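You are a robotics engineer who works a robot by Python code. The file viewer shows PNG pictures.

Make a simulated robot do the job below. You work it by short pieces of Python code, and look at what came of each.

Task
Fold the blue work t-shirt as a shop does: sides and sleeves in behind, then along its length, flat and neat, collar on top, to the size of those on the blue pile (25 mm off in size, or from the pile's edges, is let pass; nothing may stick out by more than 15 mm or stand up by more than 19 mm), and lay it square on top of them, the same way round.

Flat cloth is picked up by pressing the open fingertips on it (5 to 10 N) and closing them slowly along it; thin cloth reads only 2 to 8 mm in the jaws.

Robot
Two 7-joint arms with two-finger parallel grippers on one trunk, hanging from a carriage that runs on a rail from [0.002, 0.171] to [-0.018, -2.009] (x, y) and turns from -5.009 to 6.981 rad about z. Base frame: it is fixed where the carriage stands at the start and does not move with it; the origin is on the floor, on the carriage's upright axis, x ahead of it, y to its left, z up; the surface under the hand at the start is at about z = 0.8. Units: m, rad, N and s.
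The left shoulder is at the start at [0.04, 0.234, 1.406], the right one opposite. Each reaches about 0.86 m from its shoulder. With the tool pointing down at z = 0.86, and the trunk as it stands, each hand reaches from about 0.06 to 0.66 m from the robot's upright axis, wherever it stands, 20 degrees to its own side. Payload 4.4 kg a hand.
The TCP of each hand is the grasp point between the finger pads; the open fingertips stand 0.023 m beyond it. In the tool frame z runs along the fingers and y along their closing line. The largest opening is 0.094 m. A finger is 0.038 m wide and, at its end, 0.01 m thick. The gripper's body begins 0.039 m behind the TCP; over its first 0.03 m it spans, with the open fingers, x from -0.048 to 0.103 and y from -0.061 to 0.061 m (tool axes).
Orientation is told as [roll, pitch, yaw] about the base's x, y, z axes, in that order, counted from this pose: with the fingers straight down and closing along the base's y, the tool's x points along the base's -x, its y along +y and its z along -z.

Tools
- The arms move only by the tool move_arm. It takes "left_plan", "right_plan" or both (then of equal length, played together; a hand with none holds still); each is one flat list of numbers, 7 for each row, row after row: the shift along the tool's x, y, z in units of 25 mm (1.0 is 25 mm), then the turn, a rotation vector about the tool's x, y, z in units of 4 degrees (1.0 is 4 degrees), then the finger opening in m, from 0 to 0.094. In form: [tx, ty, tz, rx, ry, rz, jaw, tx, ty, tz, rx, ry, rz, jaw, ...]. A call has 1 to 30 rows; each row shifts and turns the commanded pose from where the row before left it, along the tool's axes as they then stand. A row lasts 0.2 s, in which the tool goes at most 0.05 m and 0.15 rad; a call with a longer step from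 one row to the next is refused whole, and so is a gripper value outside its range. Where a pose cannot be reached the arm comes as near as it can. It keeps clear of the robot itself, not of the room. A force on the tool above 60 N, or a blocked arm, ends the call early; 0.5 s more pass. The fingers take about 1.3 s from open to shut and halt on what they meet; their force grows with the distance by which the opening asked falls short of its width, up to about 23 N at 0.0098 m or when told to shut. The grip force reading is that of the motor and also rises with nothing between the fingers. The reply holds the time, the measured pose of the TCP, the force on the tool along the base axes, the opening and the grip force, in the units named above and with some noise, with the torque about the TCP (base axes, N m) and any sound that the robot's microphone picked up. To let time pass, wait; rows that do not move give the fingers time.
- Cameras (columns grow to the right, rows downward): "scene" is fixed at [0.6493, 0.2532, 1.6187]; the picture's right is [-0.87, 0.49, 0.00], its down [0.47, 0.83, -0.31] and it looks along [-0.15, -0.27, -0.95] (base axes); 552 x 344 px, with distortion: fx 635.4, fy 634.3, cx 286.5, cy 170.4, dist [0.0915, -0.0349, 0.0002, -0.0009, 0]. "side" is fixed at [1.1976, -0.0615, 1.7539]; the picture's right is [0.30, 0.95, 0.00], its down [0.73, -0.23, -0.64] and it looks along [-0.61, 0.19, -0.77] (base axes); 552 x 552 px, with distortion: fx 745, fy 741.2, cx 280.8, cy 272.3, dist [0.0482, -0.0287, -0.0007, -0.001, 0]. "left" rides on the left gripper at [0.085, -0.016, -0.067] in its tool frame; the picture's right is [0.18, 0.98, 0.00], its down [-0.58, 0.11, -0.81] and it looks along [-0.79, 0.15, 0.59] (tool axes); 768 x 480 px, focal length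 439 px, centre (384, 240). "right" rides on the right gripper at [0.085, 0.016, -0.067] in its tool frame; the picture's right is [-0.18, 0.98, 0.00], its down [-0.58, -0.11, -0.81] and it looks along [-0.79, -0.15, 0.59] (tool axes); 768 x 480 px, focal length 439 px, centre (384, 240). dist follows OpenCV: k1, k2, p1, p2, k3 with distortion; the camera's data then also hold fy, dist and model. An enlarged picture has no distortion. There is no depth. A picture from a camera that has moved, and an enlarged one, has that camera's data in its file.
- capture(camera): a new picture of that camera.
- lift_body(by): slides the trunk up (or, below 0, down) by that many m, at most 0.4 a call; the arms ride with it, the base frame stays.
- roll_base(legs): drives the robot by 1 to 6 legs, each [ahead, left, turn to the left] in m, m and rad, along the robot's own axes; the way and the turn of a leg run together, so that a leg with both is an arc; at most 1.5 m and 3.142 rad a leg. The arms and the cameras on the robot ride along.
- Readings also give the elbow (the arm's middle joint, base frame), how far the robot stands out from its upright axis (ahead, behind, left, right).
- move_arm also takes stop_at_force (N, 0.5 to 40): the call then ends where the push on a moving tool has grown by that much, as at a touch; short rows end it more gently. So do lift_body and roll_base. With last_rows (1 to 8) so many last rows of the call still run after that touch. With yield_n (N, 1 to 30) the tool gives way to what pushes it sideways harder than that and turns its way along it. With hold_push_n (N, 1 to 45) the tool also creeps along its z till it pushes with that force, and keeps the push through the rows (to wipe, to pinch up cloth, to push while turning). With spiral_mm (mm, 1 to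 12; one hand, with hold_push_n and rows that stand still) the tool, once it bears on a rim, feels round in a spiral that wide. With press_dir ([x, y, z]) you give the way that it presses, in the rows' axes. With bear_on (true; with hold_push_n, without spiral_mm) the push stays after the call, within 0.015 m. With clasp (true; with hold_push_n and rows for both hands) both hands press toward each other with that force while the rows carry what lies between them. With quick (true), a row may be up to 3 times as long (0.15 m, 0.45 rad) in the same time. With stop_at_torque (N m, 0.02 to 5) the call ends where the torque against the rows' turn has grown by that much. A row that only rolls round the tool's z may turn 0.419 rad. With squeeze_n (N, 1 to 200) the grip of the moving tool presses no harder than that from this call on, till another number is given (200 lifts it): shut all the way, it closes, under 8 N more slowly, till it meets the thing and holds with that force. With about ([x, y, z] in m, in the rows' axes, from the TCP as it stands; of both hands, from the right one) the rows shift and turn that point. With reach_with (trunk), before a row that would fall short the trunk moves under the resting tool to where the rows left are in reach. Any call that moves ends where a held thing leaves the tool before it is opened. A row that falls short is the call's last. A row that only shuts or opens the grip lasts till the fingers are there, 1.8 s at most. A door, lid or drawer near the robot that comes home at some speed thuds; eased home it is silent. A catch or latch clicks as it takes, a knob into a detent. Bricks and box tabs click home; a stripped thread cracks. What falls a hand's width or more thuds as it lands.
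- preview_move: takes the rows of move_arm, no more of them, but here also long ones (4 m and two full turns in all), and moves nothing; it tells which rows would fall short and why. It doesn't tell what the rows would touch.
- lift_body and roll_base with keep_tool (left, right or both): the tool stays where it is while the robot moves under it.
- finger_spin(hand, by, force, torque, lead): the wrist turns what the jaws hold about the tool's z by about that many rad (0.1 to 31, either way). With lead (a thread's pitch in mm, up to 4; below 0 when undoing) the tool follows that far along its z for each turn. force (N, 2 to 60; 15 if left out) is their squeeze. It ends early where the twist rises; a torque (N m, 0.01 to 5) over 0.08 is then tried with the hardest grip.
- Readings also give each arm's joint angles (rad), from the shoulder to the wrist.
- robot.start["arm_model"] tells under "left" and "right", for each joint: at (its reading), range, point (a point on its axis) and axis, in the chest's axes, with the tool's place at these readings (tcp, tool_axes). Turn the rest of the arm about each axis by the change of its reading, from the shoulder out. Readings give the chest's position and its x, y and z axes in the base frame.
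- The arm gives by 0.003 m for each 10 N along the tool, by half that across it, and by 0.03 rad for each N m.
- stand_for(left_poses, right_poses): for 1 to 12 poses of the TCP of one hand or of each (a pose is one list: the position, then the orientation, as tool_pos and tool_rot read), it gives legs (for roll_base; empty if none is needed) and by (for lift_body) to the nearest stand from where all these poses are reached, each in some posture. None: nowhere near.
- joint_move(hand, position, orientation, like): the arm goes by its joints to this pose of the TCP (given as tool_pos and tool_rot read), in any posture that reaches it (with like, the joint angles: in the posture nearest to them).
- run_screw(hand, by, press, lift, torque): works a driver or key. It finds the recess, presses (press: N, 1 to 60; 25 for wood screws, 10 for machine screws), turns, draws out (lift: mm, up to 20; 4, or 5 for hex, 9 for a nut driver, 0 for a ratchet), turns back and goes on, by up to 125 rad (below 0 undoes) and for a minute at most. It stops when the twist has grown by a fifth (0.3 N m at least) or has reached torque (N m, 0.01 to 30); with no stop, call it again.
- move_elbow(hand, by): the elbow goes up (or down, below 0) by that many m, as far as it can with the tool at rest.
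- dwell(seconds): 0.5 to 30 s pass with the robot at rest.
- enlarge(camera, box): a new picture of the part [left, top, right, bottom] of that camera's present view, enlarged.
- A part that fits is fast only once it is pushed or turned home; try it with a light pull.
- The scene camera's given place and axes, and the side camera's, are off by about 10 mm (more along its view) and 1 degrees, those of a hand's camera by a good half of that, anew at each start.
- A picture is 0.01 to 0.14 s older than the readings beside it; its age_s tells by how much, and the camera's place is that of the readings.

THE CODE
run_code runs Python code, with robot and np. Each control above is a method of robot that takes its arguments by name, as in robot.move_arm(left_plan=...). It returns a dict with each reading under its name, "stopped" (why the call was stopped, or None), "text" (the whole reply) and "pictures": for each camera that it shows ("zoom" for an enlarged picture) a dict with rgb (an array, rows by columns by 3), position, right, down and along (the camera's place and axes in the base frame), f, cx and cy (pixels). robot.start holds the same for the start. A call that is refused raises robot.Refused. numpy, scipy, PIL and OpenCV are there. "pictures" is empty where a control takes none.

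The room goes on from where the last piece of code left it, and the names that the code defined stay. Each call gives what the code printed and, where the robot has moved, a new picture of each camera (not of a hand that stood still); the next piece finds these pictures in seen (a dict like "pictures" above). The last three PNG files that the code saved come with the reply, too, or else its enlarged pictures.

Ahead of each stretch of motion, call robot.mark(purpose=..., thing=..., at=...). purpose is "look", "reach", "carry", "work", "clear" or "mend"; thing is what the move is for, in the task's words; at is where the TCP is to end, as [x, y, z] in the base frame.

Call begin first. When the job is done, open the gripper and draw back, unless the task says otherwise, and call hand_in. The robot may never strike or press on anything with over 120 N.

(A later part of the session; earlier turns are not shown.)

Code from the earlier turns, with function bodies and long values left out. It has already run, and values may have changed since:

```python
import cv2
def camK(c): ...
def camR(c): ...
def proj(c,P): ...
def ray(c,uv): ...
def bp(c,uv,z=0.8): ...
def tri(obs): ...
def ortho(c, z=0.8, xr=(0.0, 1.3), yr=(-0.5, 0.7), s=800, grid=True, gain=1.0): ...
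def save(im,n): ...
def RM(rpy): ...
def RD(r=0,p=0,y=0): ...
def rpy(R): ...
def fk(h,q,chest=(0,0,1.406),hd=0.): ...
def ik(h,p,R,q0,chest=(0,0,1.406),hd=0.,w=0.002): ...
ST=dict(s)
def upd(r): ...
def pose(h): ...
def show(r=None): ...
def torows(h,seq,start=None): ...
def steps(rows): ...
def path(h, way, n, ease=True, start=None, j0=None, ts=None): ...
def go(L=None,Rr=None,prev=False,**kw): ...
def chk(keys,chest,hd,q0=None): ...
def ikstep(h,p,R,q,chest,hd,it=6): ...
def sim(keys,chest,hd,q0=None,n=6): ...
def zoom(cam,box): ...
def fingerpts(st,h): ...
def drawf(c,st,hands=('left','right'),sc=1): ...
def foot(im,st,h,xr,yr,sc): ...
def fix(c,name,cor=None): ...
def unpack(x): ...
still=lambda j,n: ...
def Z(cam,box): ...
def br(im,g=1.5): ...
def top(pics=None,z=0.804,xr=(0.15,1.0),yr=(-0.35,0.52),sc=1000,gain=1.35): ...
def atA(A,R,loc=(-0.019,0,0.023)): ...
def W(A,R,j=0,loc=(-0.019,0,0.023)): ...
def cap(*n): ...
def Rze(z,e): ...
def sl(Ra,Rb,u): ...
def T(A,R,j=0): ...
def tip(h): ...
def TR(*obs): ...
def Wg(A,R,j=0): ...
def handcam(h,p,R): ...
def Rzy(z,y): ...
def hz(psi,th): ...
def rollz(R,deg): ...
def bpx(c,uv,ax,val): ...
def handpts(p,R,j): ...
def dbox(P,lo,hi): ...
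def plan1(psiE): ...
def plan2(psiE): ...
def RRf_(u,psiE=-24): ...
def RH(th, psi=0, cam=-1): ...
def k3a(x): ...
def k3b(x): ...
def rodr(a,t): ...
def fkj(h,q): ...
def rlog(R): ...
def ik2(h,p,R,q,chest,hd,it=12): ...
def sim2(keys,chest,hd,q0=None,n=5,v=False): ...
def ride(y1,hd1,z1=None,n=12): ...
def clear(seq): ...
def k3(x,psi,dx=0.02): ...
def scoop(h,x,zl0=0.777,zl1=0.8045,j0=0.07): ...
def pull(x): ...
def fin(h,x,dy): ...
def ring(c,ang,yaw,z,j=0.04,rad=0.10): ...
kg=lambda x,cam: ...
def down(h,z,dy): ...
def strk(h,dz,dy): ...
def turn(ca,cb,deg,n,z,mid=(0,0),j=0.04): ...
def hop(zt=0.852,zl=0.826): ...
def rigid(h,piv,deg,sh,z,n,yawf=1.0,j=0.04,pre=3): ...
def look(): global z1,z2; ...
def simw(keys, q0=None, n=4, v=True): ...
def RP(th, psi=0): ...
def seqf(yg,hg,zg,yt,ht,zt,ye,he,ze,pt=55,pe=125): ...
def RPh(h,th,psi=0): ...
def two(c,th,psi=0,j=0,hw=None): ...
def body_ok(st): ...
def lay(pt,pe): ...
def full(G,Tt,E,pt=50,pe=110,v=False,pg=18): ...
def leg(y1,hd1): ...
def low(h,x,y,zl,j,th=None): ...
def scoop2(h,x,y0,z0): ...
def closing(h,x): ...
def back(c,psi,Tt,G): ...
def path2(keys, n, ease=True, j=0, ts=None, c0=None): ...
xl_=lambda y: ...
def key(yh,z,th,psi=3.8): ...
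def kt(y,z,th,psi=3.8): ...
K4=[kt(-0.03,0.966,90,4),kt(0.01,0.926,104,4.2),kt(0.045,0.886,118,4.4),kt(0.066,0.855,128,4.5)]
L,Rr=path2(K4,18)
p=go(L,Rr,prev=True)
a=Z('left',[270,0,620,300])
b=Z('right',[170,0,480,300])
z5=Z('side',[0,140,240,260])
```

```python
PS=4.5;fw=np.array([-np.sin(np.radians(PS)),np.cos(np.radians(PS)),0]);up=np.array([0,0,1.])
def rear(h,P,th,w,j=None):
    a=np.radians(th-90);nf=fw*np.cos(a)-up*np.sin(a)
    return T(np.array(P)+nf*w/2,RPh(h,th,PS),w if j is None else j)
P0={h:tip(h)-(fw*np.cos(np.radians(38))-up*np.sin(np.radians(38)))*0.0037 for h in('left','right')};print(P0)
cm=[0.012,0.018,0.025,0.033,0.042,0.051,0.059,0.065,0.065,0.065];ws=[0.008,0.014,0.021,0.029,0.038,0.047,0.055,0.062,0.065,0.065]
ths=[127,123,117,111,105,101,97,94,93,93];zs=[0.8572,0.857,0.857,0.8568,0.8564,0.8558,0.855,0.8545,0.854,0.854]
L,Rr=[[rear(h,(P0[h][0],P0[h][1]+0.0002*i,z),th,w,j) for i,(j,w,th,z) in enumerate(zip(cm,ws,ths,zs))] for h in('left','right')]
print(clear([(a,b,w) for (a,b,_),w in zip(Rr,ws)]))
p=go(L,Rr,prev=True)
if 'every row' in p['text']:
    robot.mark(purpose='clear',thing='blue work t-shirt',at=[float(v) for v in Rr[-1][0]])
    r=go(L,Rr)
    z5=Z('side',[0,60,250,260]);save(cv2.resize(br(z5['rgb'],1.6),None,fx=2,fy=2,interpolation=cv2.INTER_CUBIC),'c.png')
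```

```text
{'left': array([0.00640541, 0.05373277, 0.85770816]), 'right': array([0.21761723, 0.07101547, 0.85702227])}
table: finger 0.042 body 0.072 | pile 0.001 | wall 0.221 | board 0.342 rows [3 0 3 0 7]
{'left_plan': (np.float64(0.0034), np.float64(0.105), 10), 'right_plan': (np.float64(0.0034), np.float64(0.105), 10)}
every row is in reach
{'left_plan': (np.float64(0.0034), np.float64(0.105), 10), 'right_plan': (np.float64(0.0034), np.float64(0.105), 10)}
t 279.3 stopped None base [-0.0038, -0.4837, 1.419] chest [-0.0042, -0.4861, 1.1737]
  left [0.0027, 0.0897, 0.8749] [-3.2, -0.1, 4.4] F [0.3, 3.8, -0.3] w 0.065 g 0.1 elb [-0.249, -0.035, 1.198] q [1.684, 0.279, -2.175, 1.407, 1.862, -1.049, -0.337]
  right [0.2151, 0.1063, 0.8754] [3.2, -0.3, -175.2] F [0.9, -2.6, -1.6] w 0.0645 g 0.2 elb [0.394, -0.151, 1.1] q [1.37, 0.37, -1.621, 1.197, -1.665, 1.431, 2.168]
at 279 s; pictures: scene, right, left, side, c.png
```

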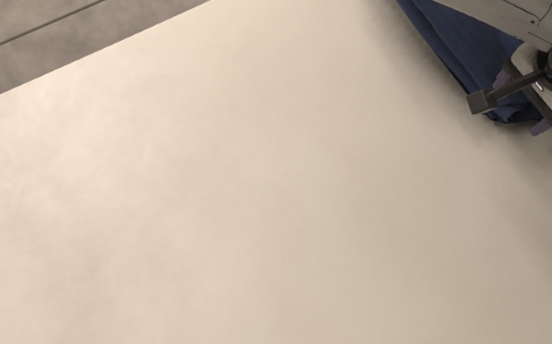

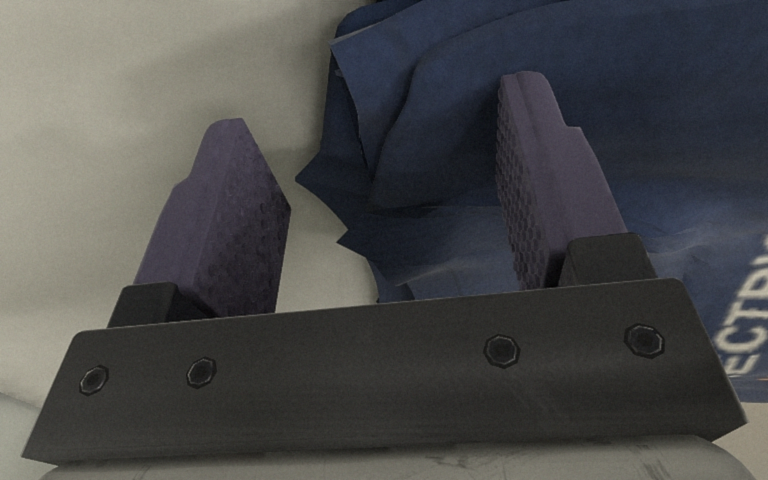

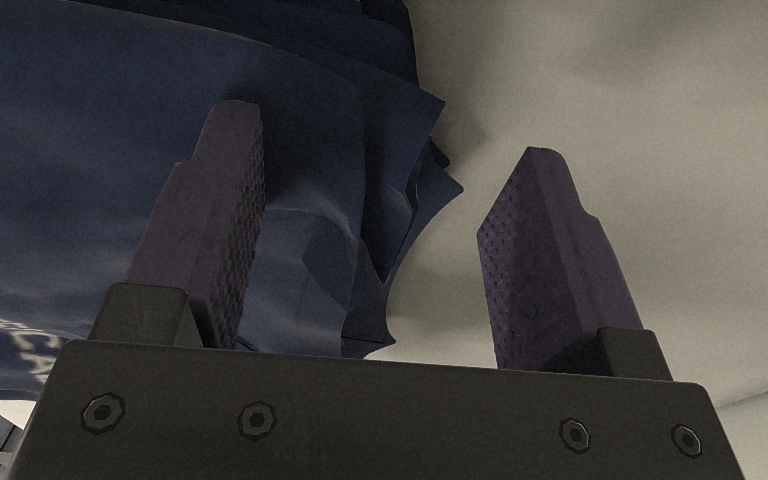

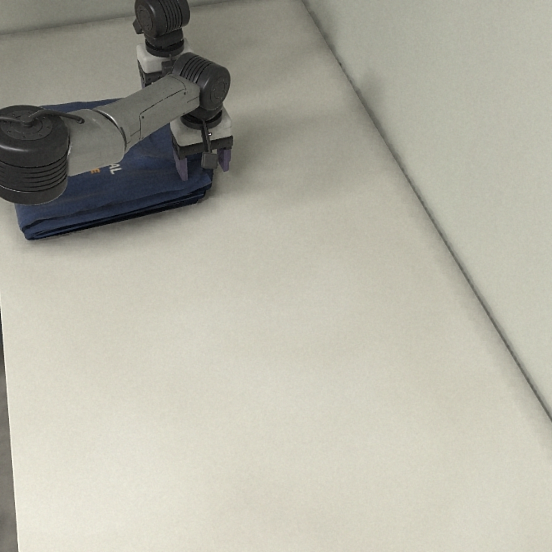

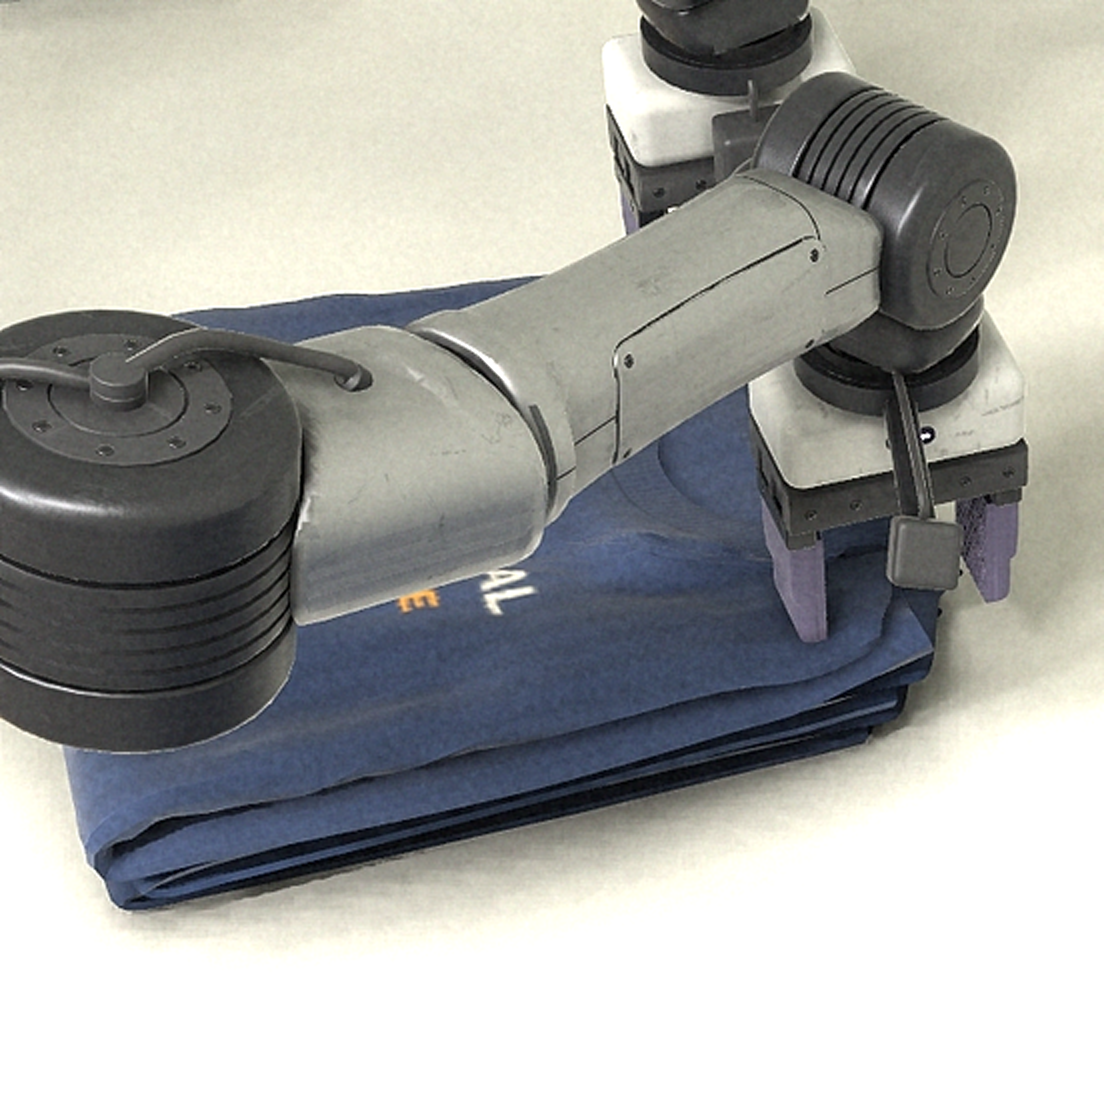

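```python
a=Z('left',[200,0,520,365]);b=Z('right',[270,0,560,310])
save(br(a['rgb'],3.0),'a.png');save(br(b['rgb'],2.8),'b.png')
cl=fix(seen['left'],'left');cr=fix(seen['right'],'right')
A=np.hstack([ortho(cr,z,(0.12,0.27),(0.03,0.17),3500,gain=2.6) for z in (0.842,0.852)])
B=np.hstack([ortho(cl,z,(-0.05,0.10),(0.03,0.17),3500,gain=3.0) for z in (0.842,0.852)])
save(np.vstack([A,B]),'c.png')
```

```text
at 279 s; pictures: a.png, b.png, c.png
```

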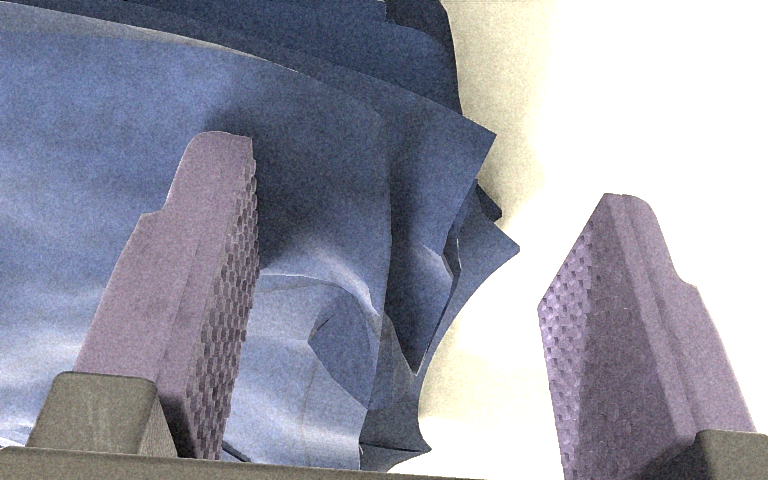

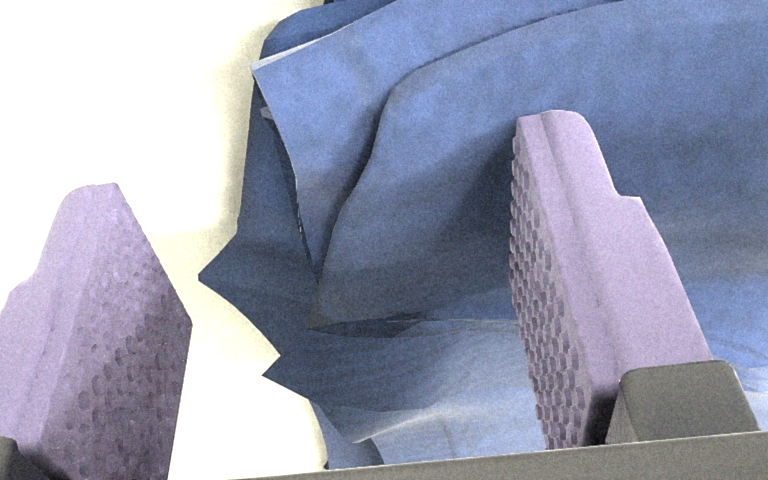

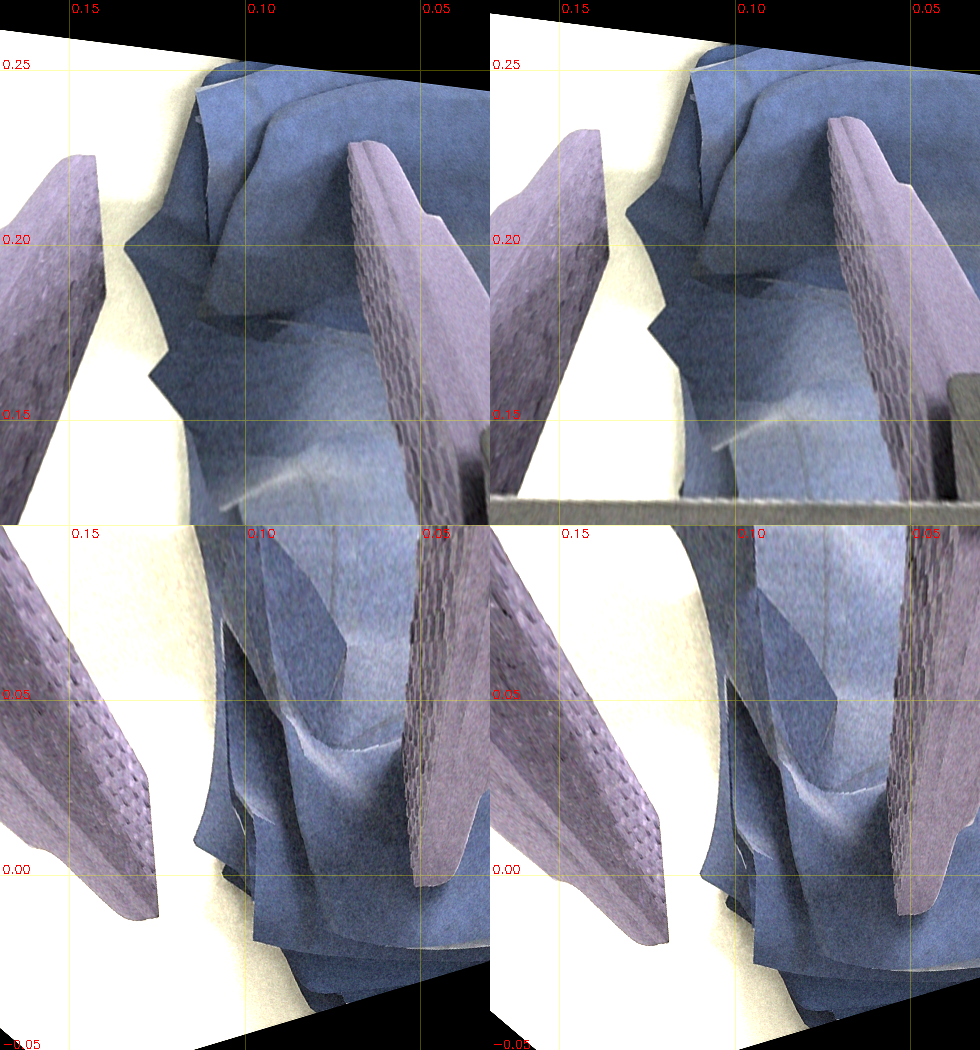

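```python
def rearP(h):
    p_,R_=pose(h);z=R_[:,2];y=R_[:,1];y=y if y@fw>0 else -y
    return p_+0.023*z-y*ST[h+'_gripper_width']/2
P1={h:rearP(h) for h in('left','right')};print(P1)
def strokeq(h,P,zp,d,n,th=93,w=0.065,pre=3):
    q=[rear(h,(P[0],P[1],P[2]+(zp-P[2])*min(1,(i+1)/max(pre-1,1))),th,w) for i in range(pre)]
    for u in np.arange(1,n+1)/n:
        Q=np.array([P[0],P[1],zp])+fw*d*u;q.append(rear(h,Q,th,w))
    return q+[q[-1]]*2
L=strokeq('left',P1['left'],0.8465,0.011,5);Rr=strokeq('right',P1['right'],0.8465,0.011,5)
robot.mark(purpose='work',thing='blue work t-shirt',at=[float(v) for v in Rr[-1][0]])
r=go(L,Rr)
def corners(zz=(0.842,0.850)):
    global cl,cr
    pp=cap('left','right');cl=fix(pp['left'],'left');cr=fix(pp['right'],'right')
    A=np.hstack([ortho(cr,z,(0.12,0.27),(0.03,0.17),3500,gain=2.6) for z in zz])
    B=np.hstack([ortho(cl,z,(-0.05,0.10),(0.03,0.17),3500,gain=3.0) for z in zz])
    save(np.vstack([A,B]),'a.png')
corners();print({h:rearP(h).round(4) for h in('left','right')})
z5=Z('side',[0,60,250,260]);save(cv2.resize(br(z5['rgb'],1.6),None,fx=2,fy=2,interpolation=cv2.INTER_CUBIC),'c.png')
```

```text
{'left': array([0.0053373 , 0.05606683, 0.85375515]), 'right': array([0.21779056, 0.07292132, 0.85424138])}
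{'left_plan': (np.float64(0.0036), np.float64(0.004), 10), 'right_plan': (np.float64(0.0039), np.float64(0.008), 10)}
t 281.3 stopped None base [-0.0038, -0.4836, 1.419] chest [-0.0041, -0.4861, 1.1737]
  left [0.0026, 0.1011, 0.8677] [-3.3, -0.1, 4.4] F [0.4, -0.5, 1.2] w 0.065 g 0.3 elb [-0.2451, -0.035, 1.188] q [1.656, 0.269, -2.162, 1.346, 1.866, -1.059, -0.379]
  right [0.2135, 0.1176, 0.8675] [3.1, 0.4, -175.6] F [0.6, -3.0, -0.7] w 0.0645 g 0.3 elb [0.38, -0.146, 1.096] q [1.361, 0.33, -1.627, 1.121, -1.674, 1.424, 2.142]
{'left': array([0.0052, 0.0674, 0.8466]), 'right': array([0.2162, 0.0843, 0.8463])}
at 281 s; pictures: scene, right, left, side, a.png, c.png
```

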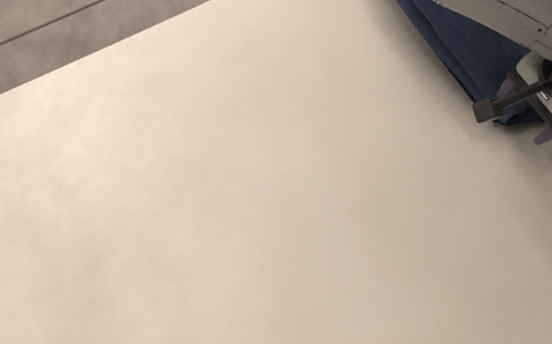

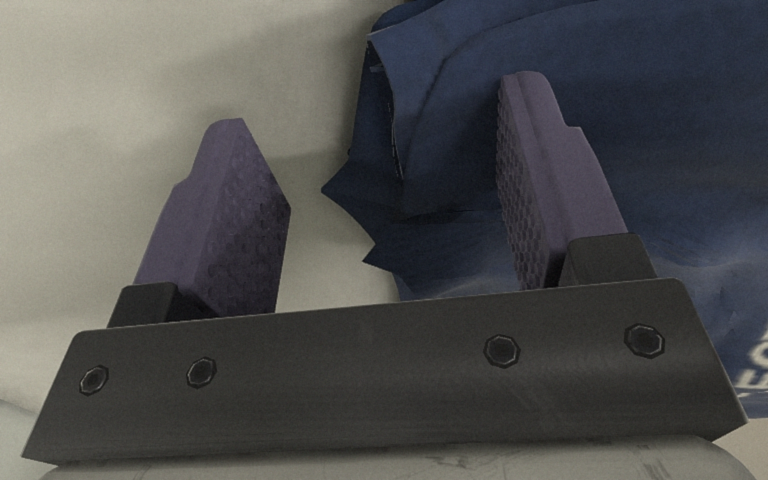

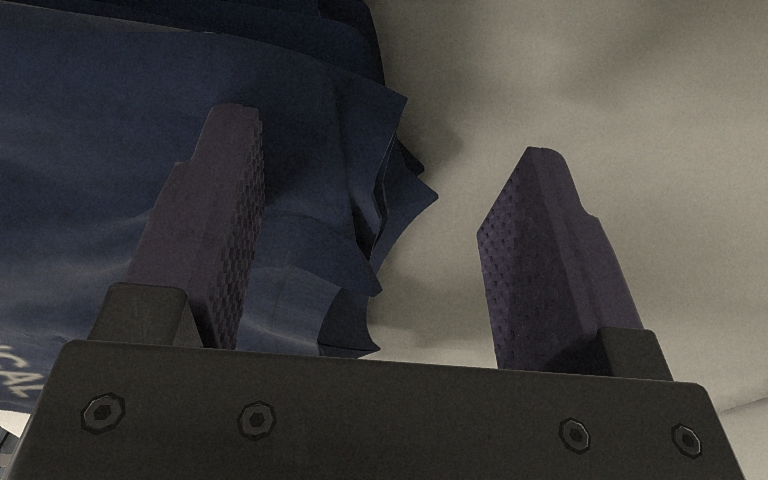

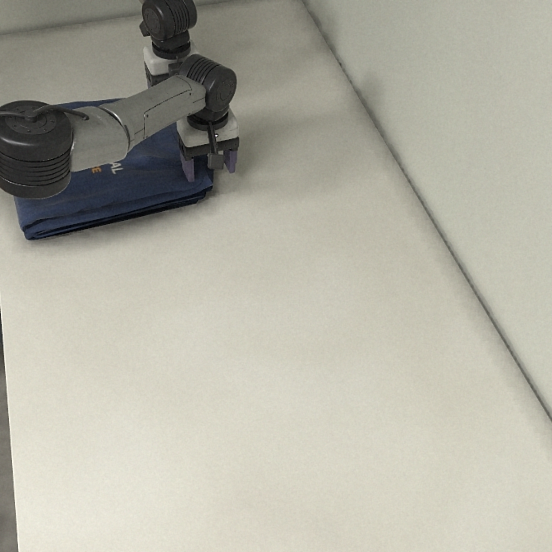

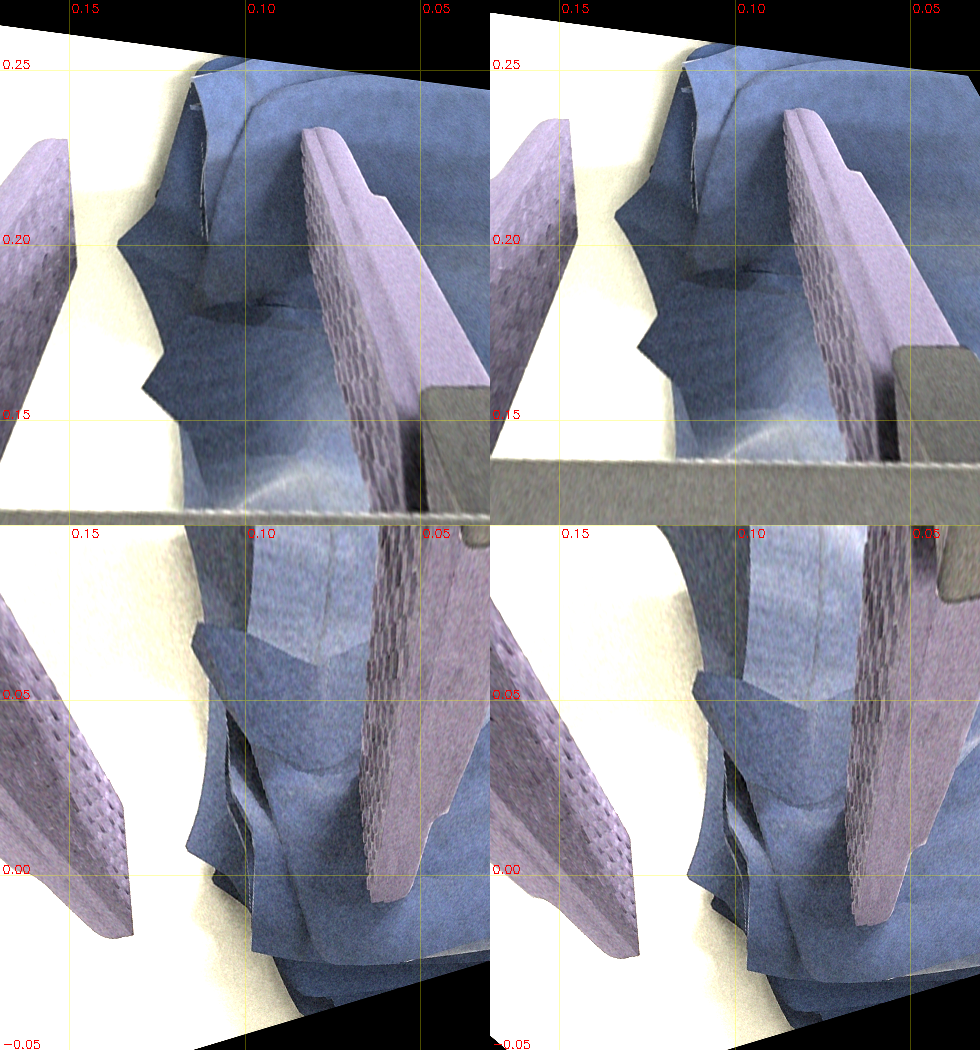

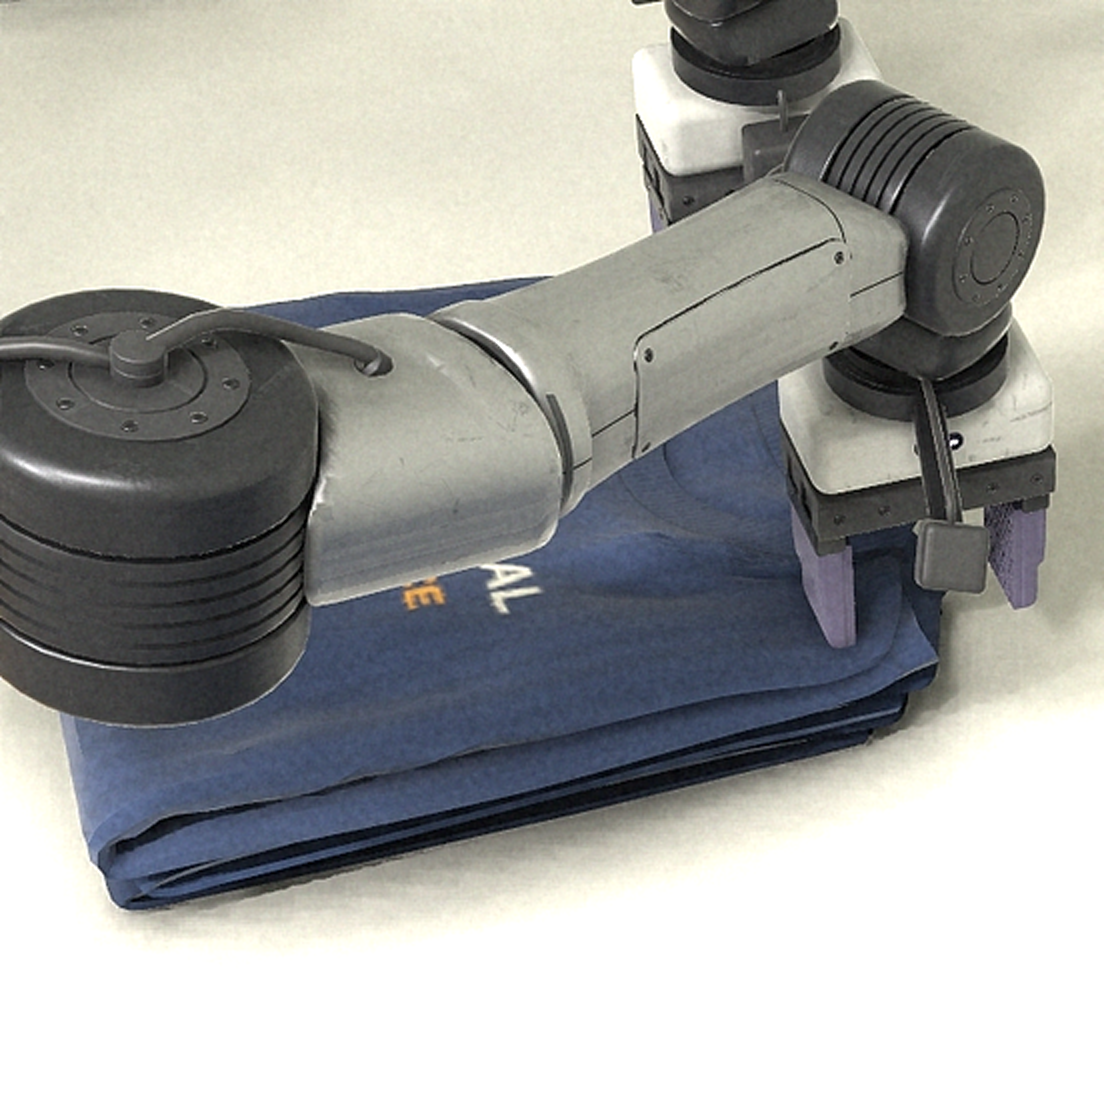

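```python
P1={h:rearP(h) for h in('left','right')}
L=strokeq('left',P1['left'],0.8432,0.011,5);Rr=strokeq('right',P1['right'],0.8432,0.010,5)
robot.mark(purpose='work',thing='blue work t-shirt',at=[float(v) for v in Rr[-1][0]])
r=go(L,Rr)
corners();print({h:rearP(h).round(4) for h in('left','right')})
z5=Z('side',[0,60,250,260]);save(cv2.resize(br(z5['rgb'],1.6),None,fx=2,fy=2,interpolation=cv2.INTER_CUBIC),'c.png')
```

```text
{'left_plan': (np.float64(0.0022), np.float64(0.006), 10), 'right_plan': (np.float64(0.002), np.float64(0.007), 10)}
t 283.5 stopped None base [-0.0038, -0.4836, 1.419] chest [-0.0041, -0.4861, 1.1737]
  left [0.0017, 0.1119, 0.8648] [-2.6, 0.1, 4.4] F [1.3, 1.9, 0.0] w 0.065 g 0.1 elb [-0.242, -0.034, 1.182] q [1.641, 0.26, -2.155, 1.3, 1.861, -1.068, -0.405]
  right [0.2133, 0.1273, 0.8646] [2.9, -0.1, -175.6] F [0.9, -2.0, -1.5] w 0.0645 g 0.2 elb [0.371, -0.142, 1.094] q [1.356, 0.304, -1.62, 1.058, -1.669, 1.415, 2.105]
{'left': array([0.0042, 0.0785, 0.8433]), 'right': array([0.2158, 0.094 , 0.8433])}
at 284 s; pictures: scene, right, left, side, a.png, c.png
```

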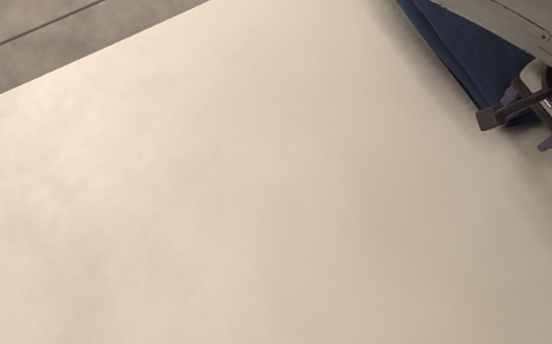

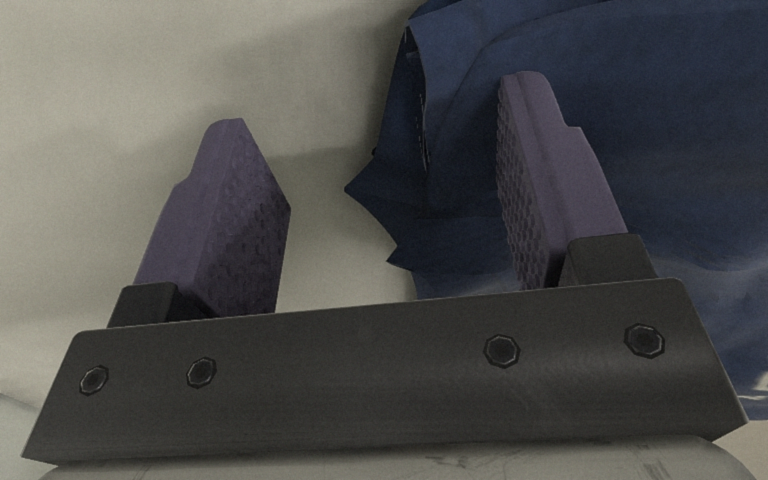

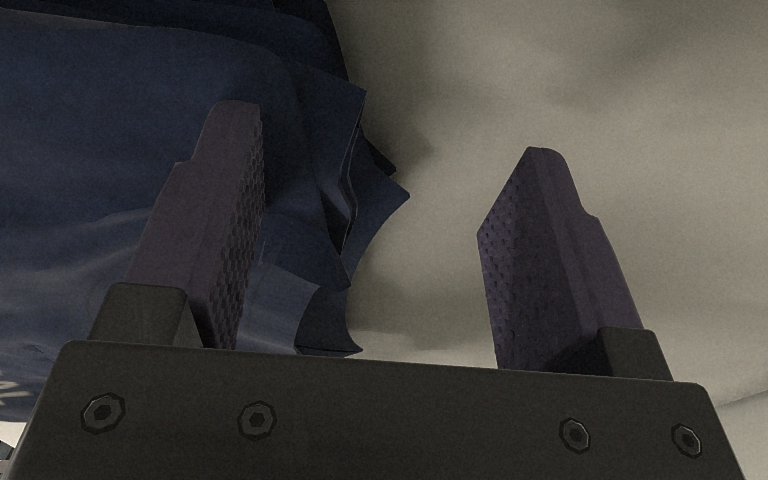

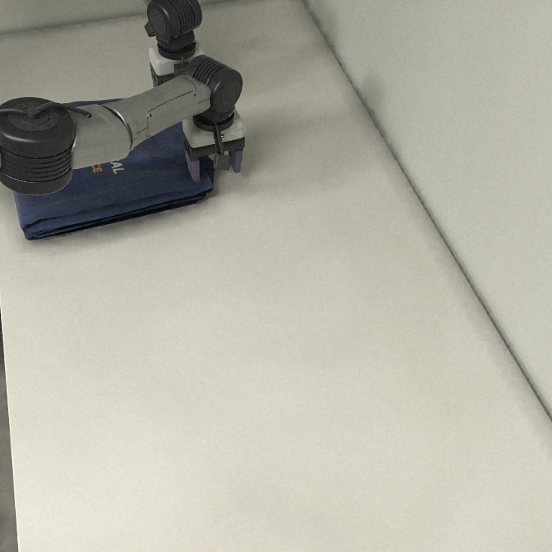

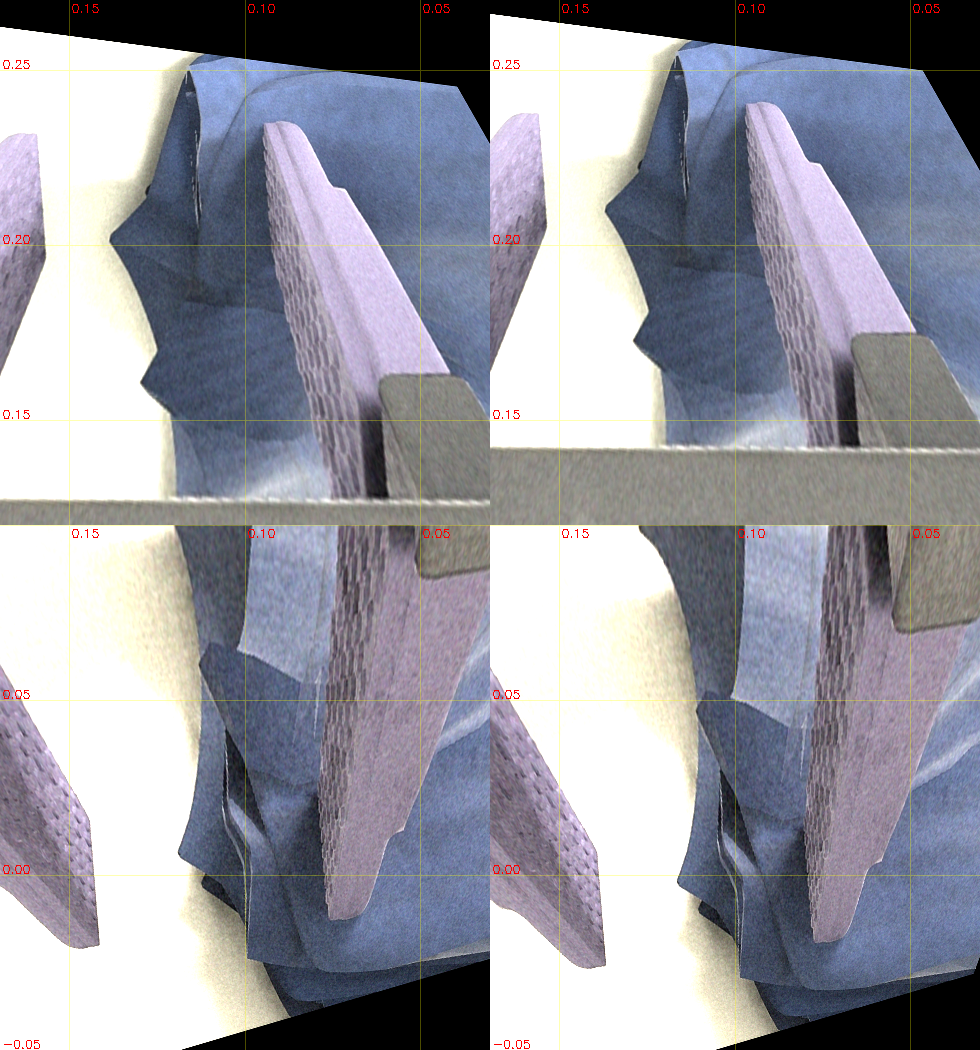

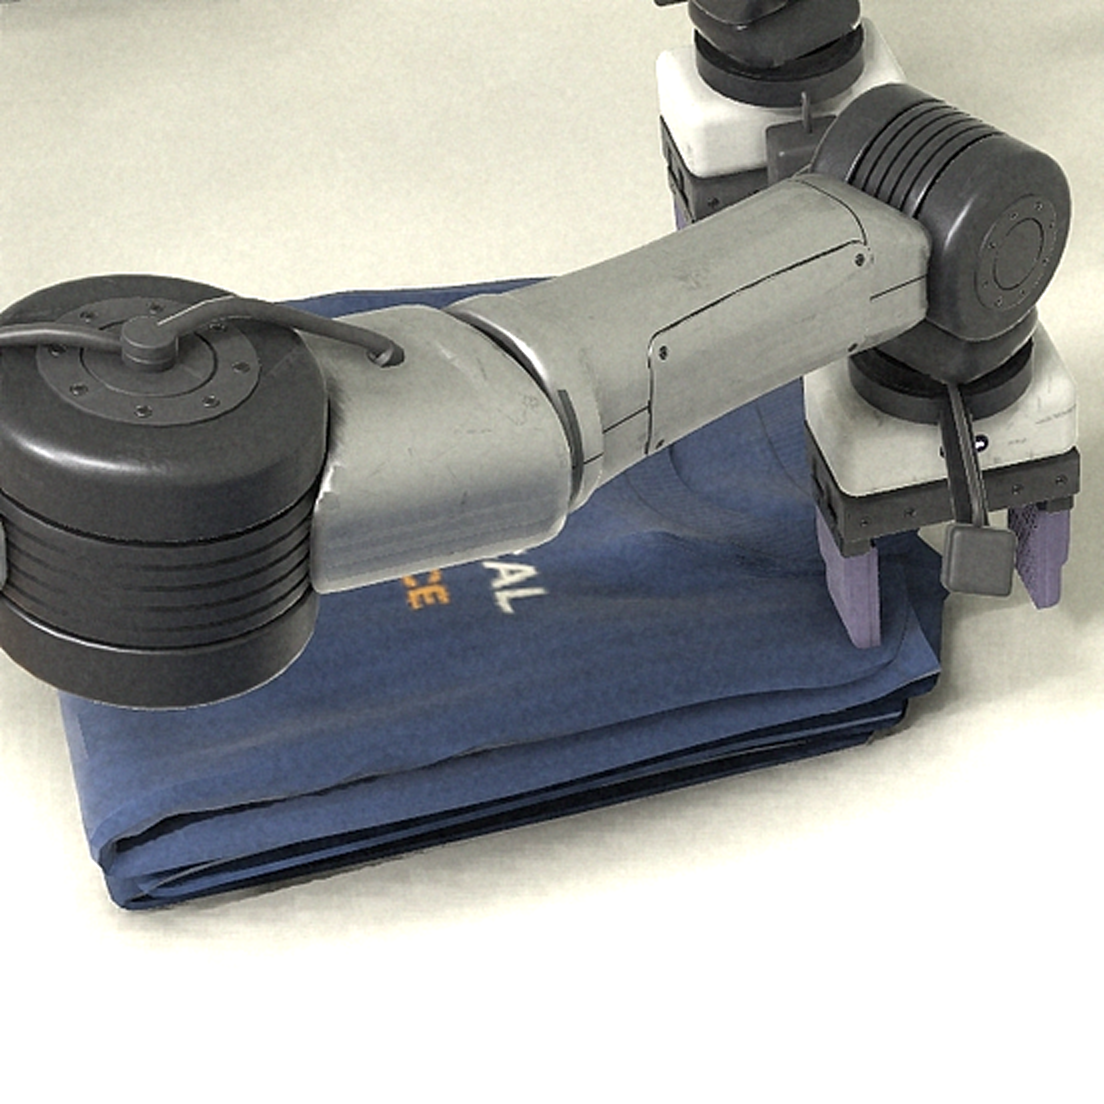

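```python
P1={h:rearP(h) for h in('left','right')}
def hopq(h,P,back_,zl,th=84,w=0.065,dx=0):
    Q=np.array([P[0]+dx,P[1],0])-fw*back_
    way=[rear(h,P+up*0.014,92,w),rear(h,(P[0]+Q[0])/2*np.array([1,0,0])+np.array([0,(P[1]+Q[1])/2,0.868]),88,w),rear(h,Q+up*0.862,th,w),rear(h,Q+up*0.85,th,w)]
    q=path(h,way,9,j0=w)
    return q+[rear(h,Q+up*z,th,w) for z in((0.85+zl)/2,zl,zl,zl,zl)]
L=hopq('left',P1['left'],0.036,0.8435,dx=0.004);Rr=hopq('right',P1['right'],0.036,0.8435,dx=-0.002)
p=go(L,Rr,prev=True)
if 'every row' in p['text']:
    robot.mark(purpose='work',thing='blue work t-shirt',at=[float(v) for v in Rr[-1][0]])
    r=go(L,Rr);print({h:(rearP(h).round(4),r.get(h+'_mean force')) for h in('left','right')})
    corners()
```

```text
{'left_plan': (np.float64(0.0117), np.float64(0.03), 14), 'right_plan': (np.float64(0.0117), np.float64(0.03), 14)}
every row is in reach
{'left_plan': (np.float64(0.0117), np.float64(0.03), 14), 'right_plan': (np.float64(0.0117), np.float64(0.03), 14)}
t 286.4 stopped None base [-0.0038, -0.4836, 1.419] chest [-0.0041, -0.486, 1.1738]
  left [0.0087, 0.0722, 0.8698] [6.0, -0.1, 4.8] F [0.9, -0.2, 1.1] w 0.065 g 0.1 elb [-0.254, -0.036, 1.202] q [1.695, 0.29, -2.178, 1.562, 1.595, -0.993, -0.072]
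  right [0.2144, 0.0889, 0.8706] [-5.7, 0.1, -175.5] F [1.2, -2.0, -0.5] w 0.0645 g 0.5 elb [0.425, -0.169, 1.097] q [1.356, 0.466, -1.635, 1.412, -1.808, 1.311, 2.318]
{'left': (array([0.0113, 0.0424, 0.8435]), [0.73, -0.23, 1.2]), 'right': (array([0.2168, 0.0592, 0.8445]), [1.19, -1.96, -0.39])}
at 286 s; pictures: scene, right, left, side, a.png
```

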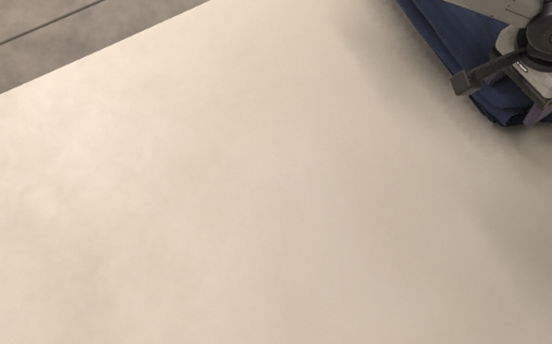

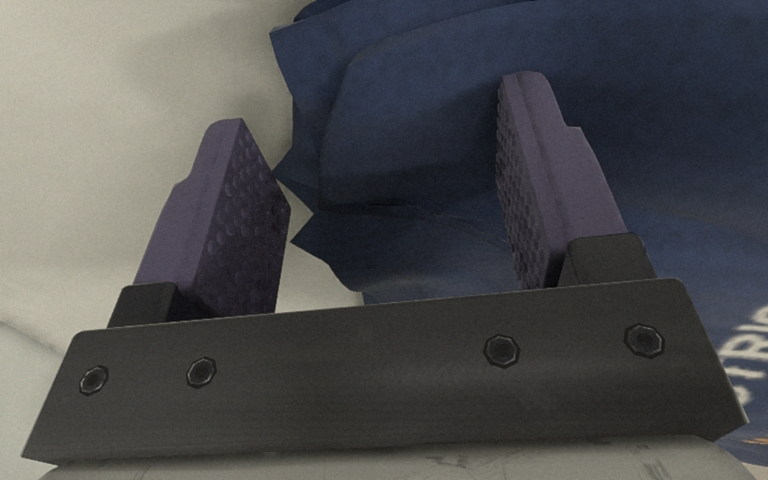

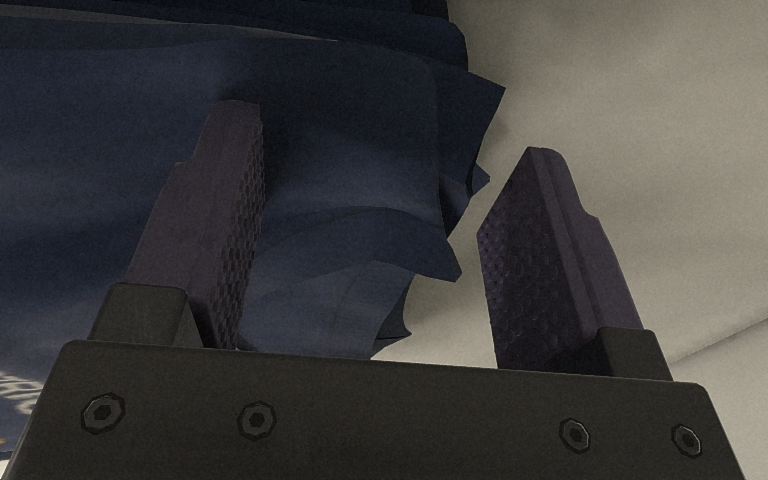

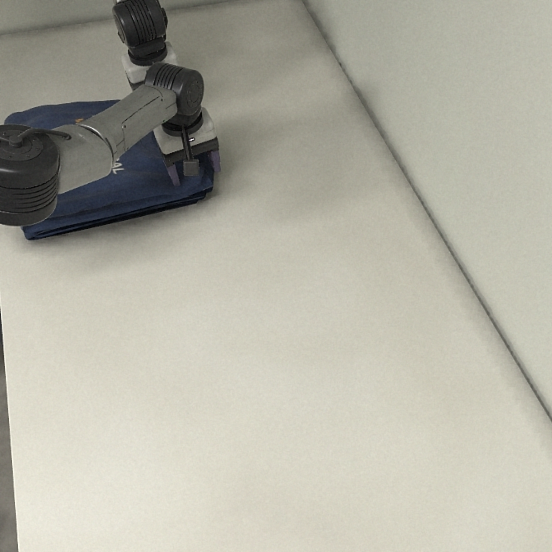

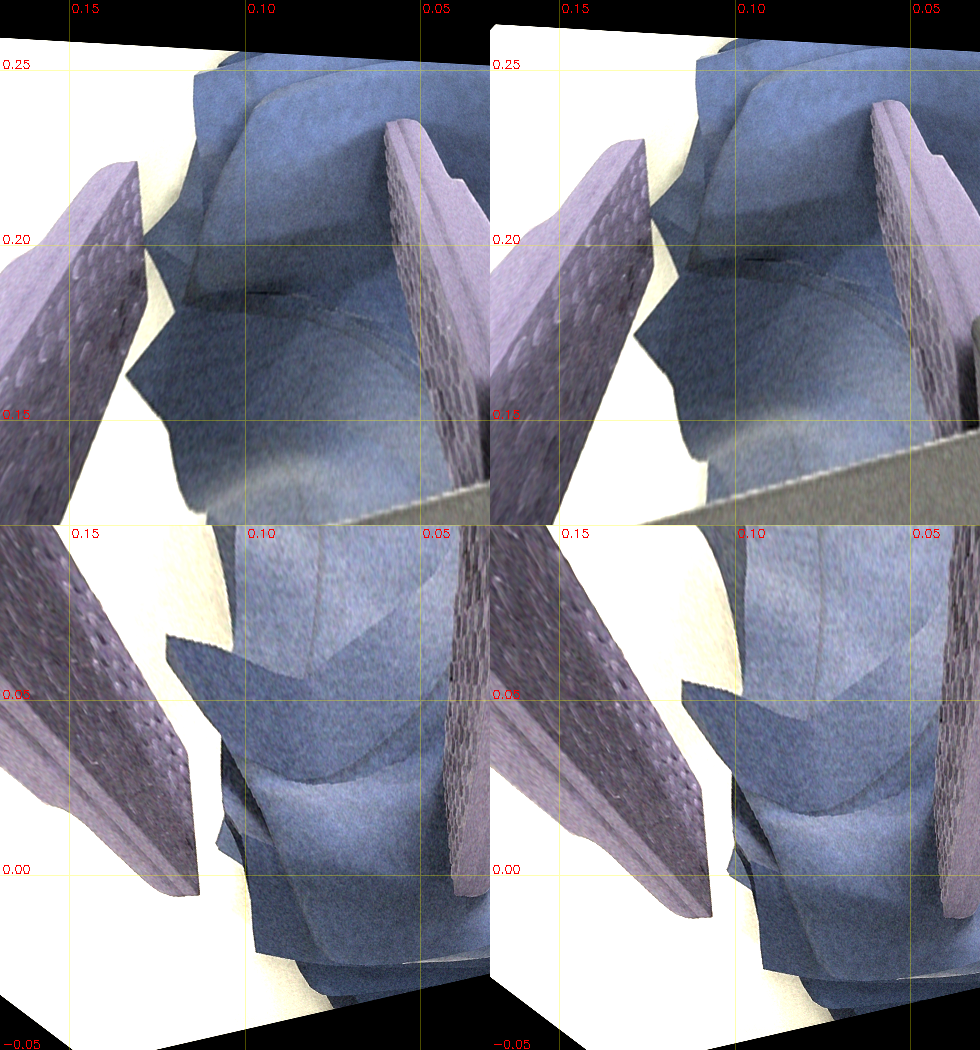

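```python
P1={h:rearP(h) for h in('left','right')}
L=strokeq('left',P1['left'],0.8392,0.014,7,th=84);Rr=strokeq('right',P1['right'],0.8392,0.013,7,th=84)
robot.mark(purpose='work',thing='blue work t-shirt',at=[float(v) for v in Rr[-1][0]])
r=go(L,Rr);print({h:(rearP(h).round(4),r.get(h+'_mean force')) for h in('left','right')})
corners()
z5=Z('side',[0,60,250,260]);save(cv2.resize(br(z5['rgb'],1.6),None,fx=2,fy=2,interpolation=cv2.INTER_CUBIC),'c.png')
```

```text
{'left_plan': (np.float64(0.0022), np.float64(0.006), 12), 'right_plan': (np.float64(0.0026), np.float64(0.005), 12)}
t 288.9 stopped None base [-0.0038, -0.4836, 1.419] chest [-0.0041, -0.4861, 1.1738]
  left [0.0074, 0.0864, 0.8657] [5.8, -0.1, 4.3] F [0.8, 1.3, 0.4] w 0.065 g 0.2 elb [-0.252, -0.035, 1.194] q [1.674, 0.286, -2.166, 1.503, 1.611, -0.998, -0.136]
  right [0.2136, 0.1012, 0.8652] [-6.2, -0.1, -175.5] F [1.5, -2.4, -1.3] w 0.0647 g 1.1 elb [0.416, -0.165, 1.094] q [1.347, 0.438, -1.63, 1.351, -1.808, 1.295, 2.286]
{'left': (array([0.0097, 0.0565, 0.8395]), [0.48, 1.0, 1.31]), 'right': (array([0.2159, 0.0716, 0.8388]), [1.56, -2.58, -1.13])}
at 291 s; pictures: scene, right, left, side, a.png, c.png
```

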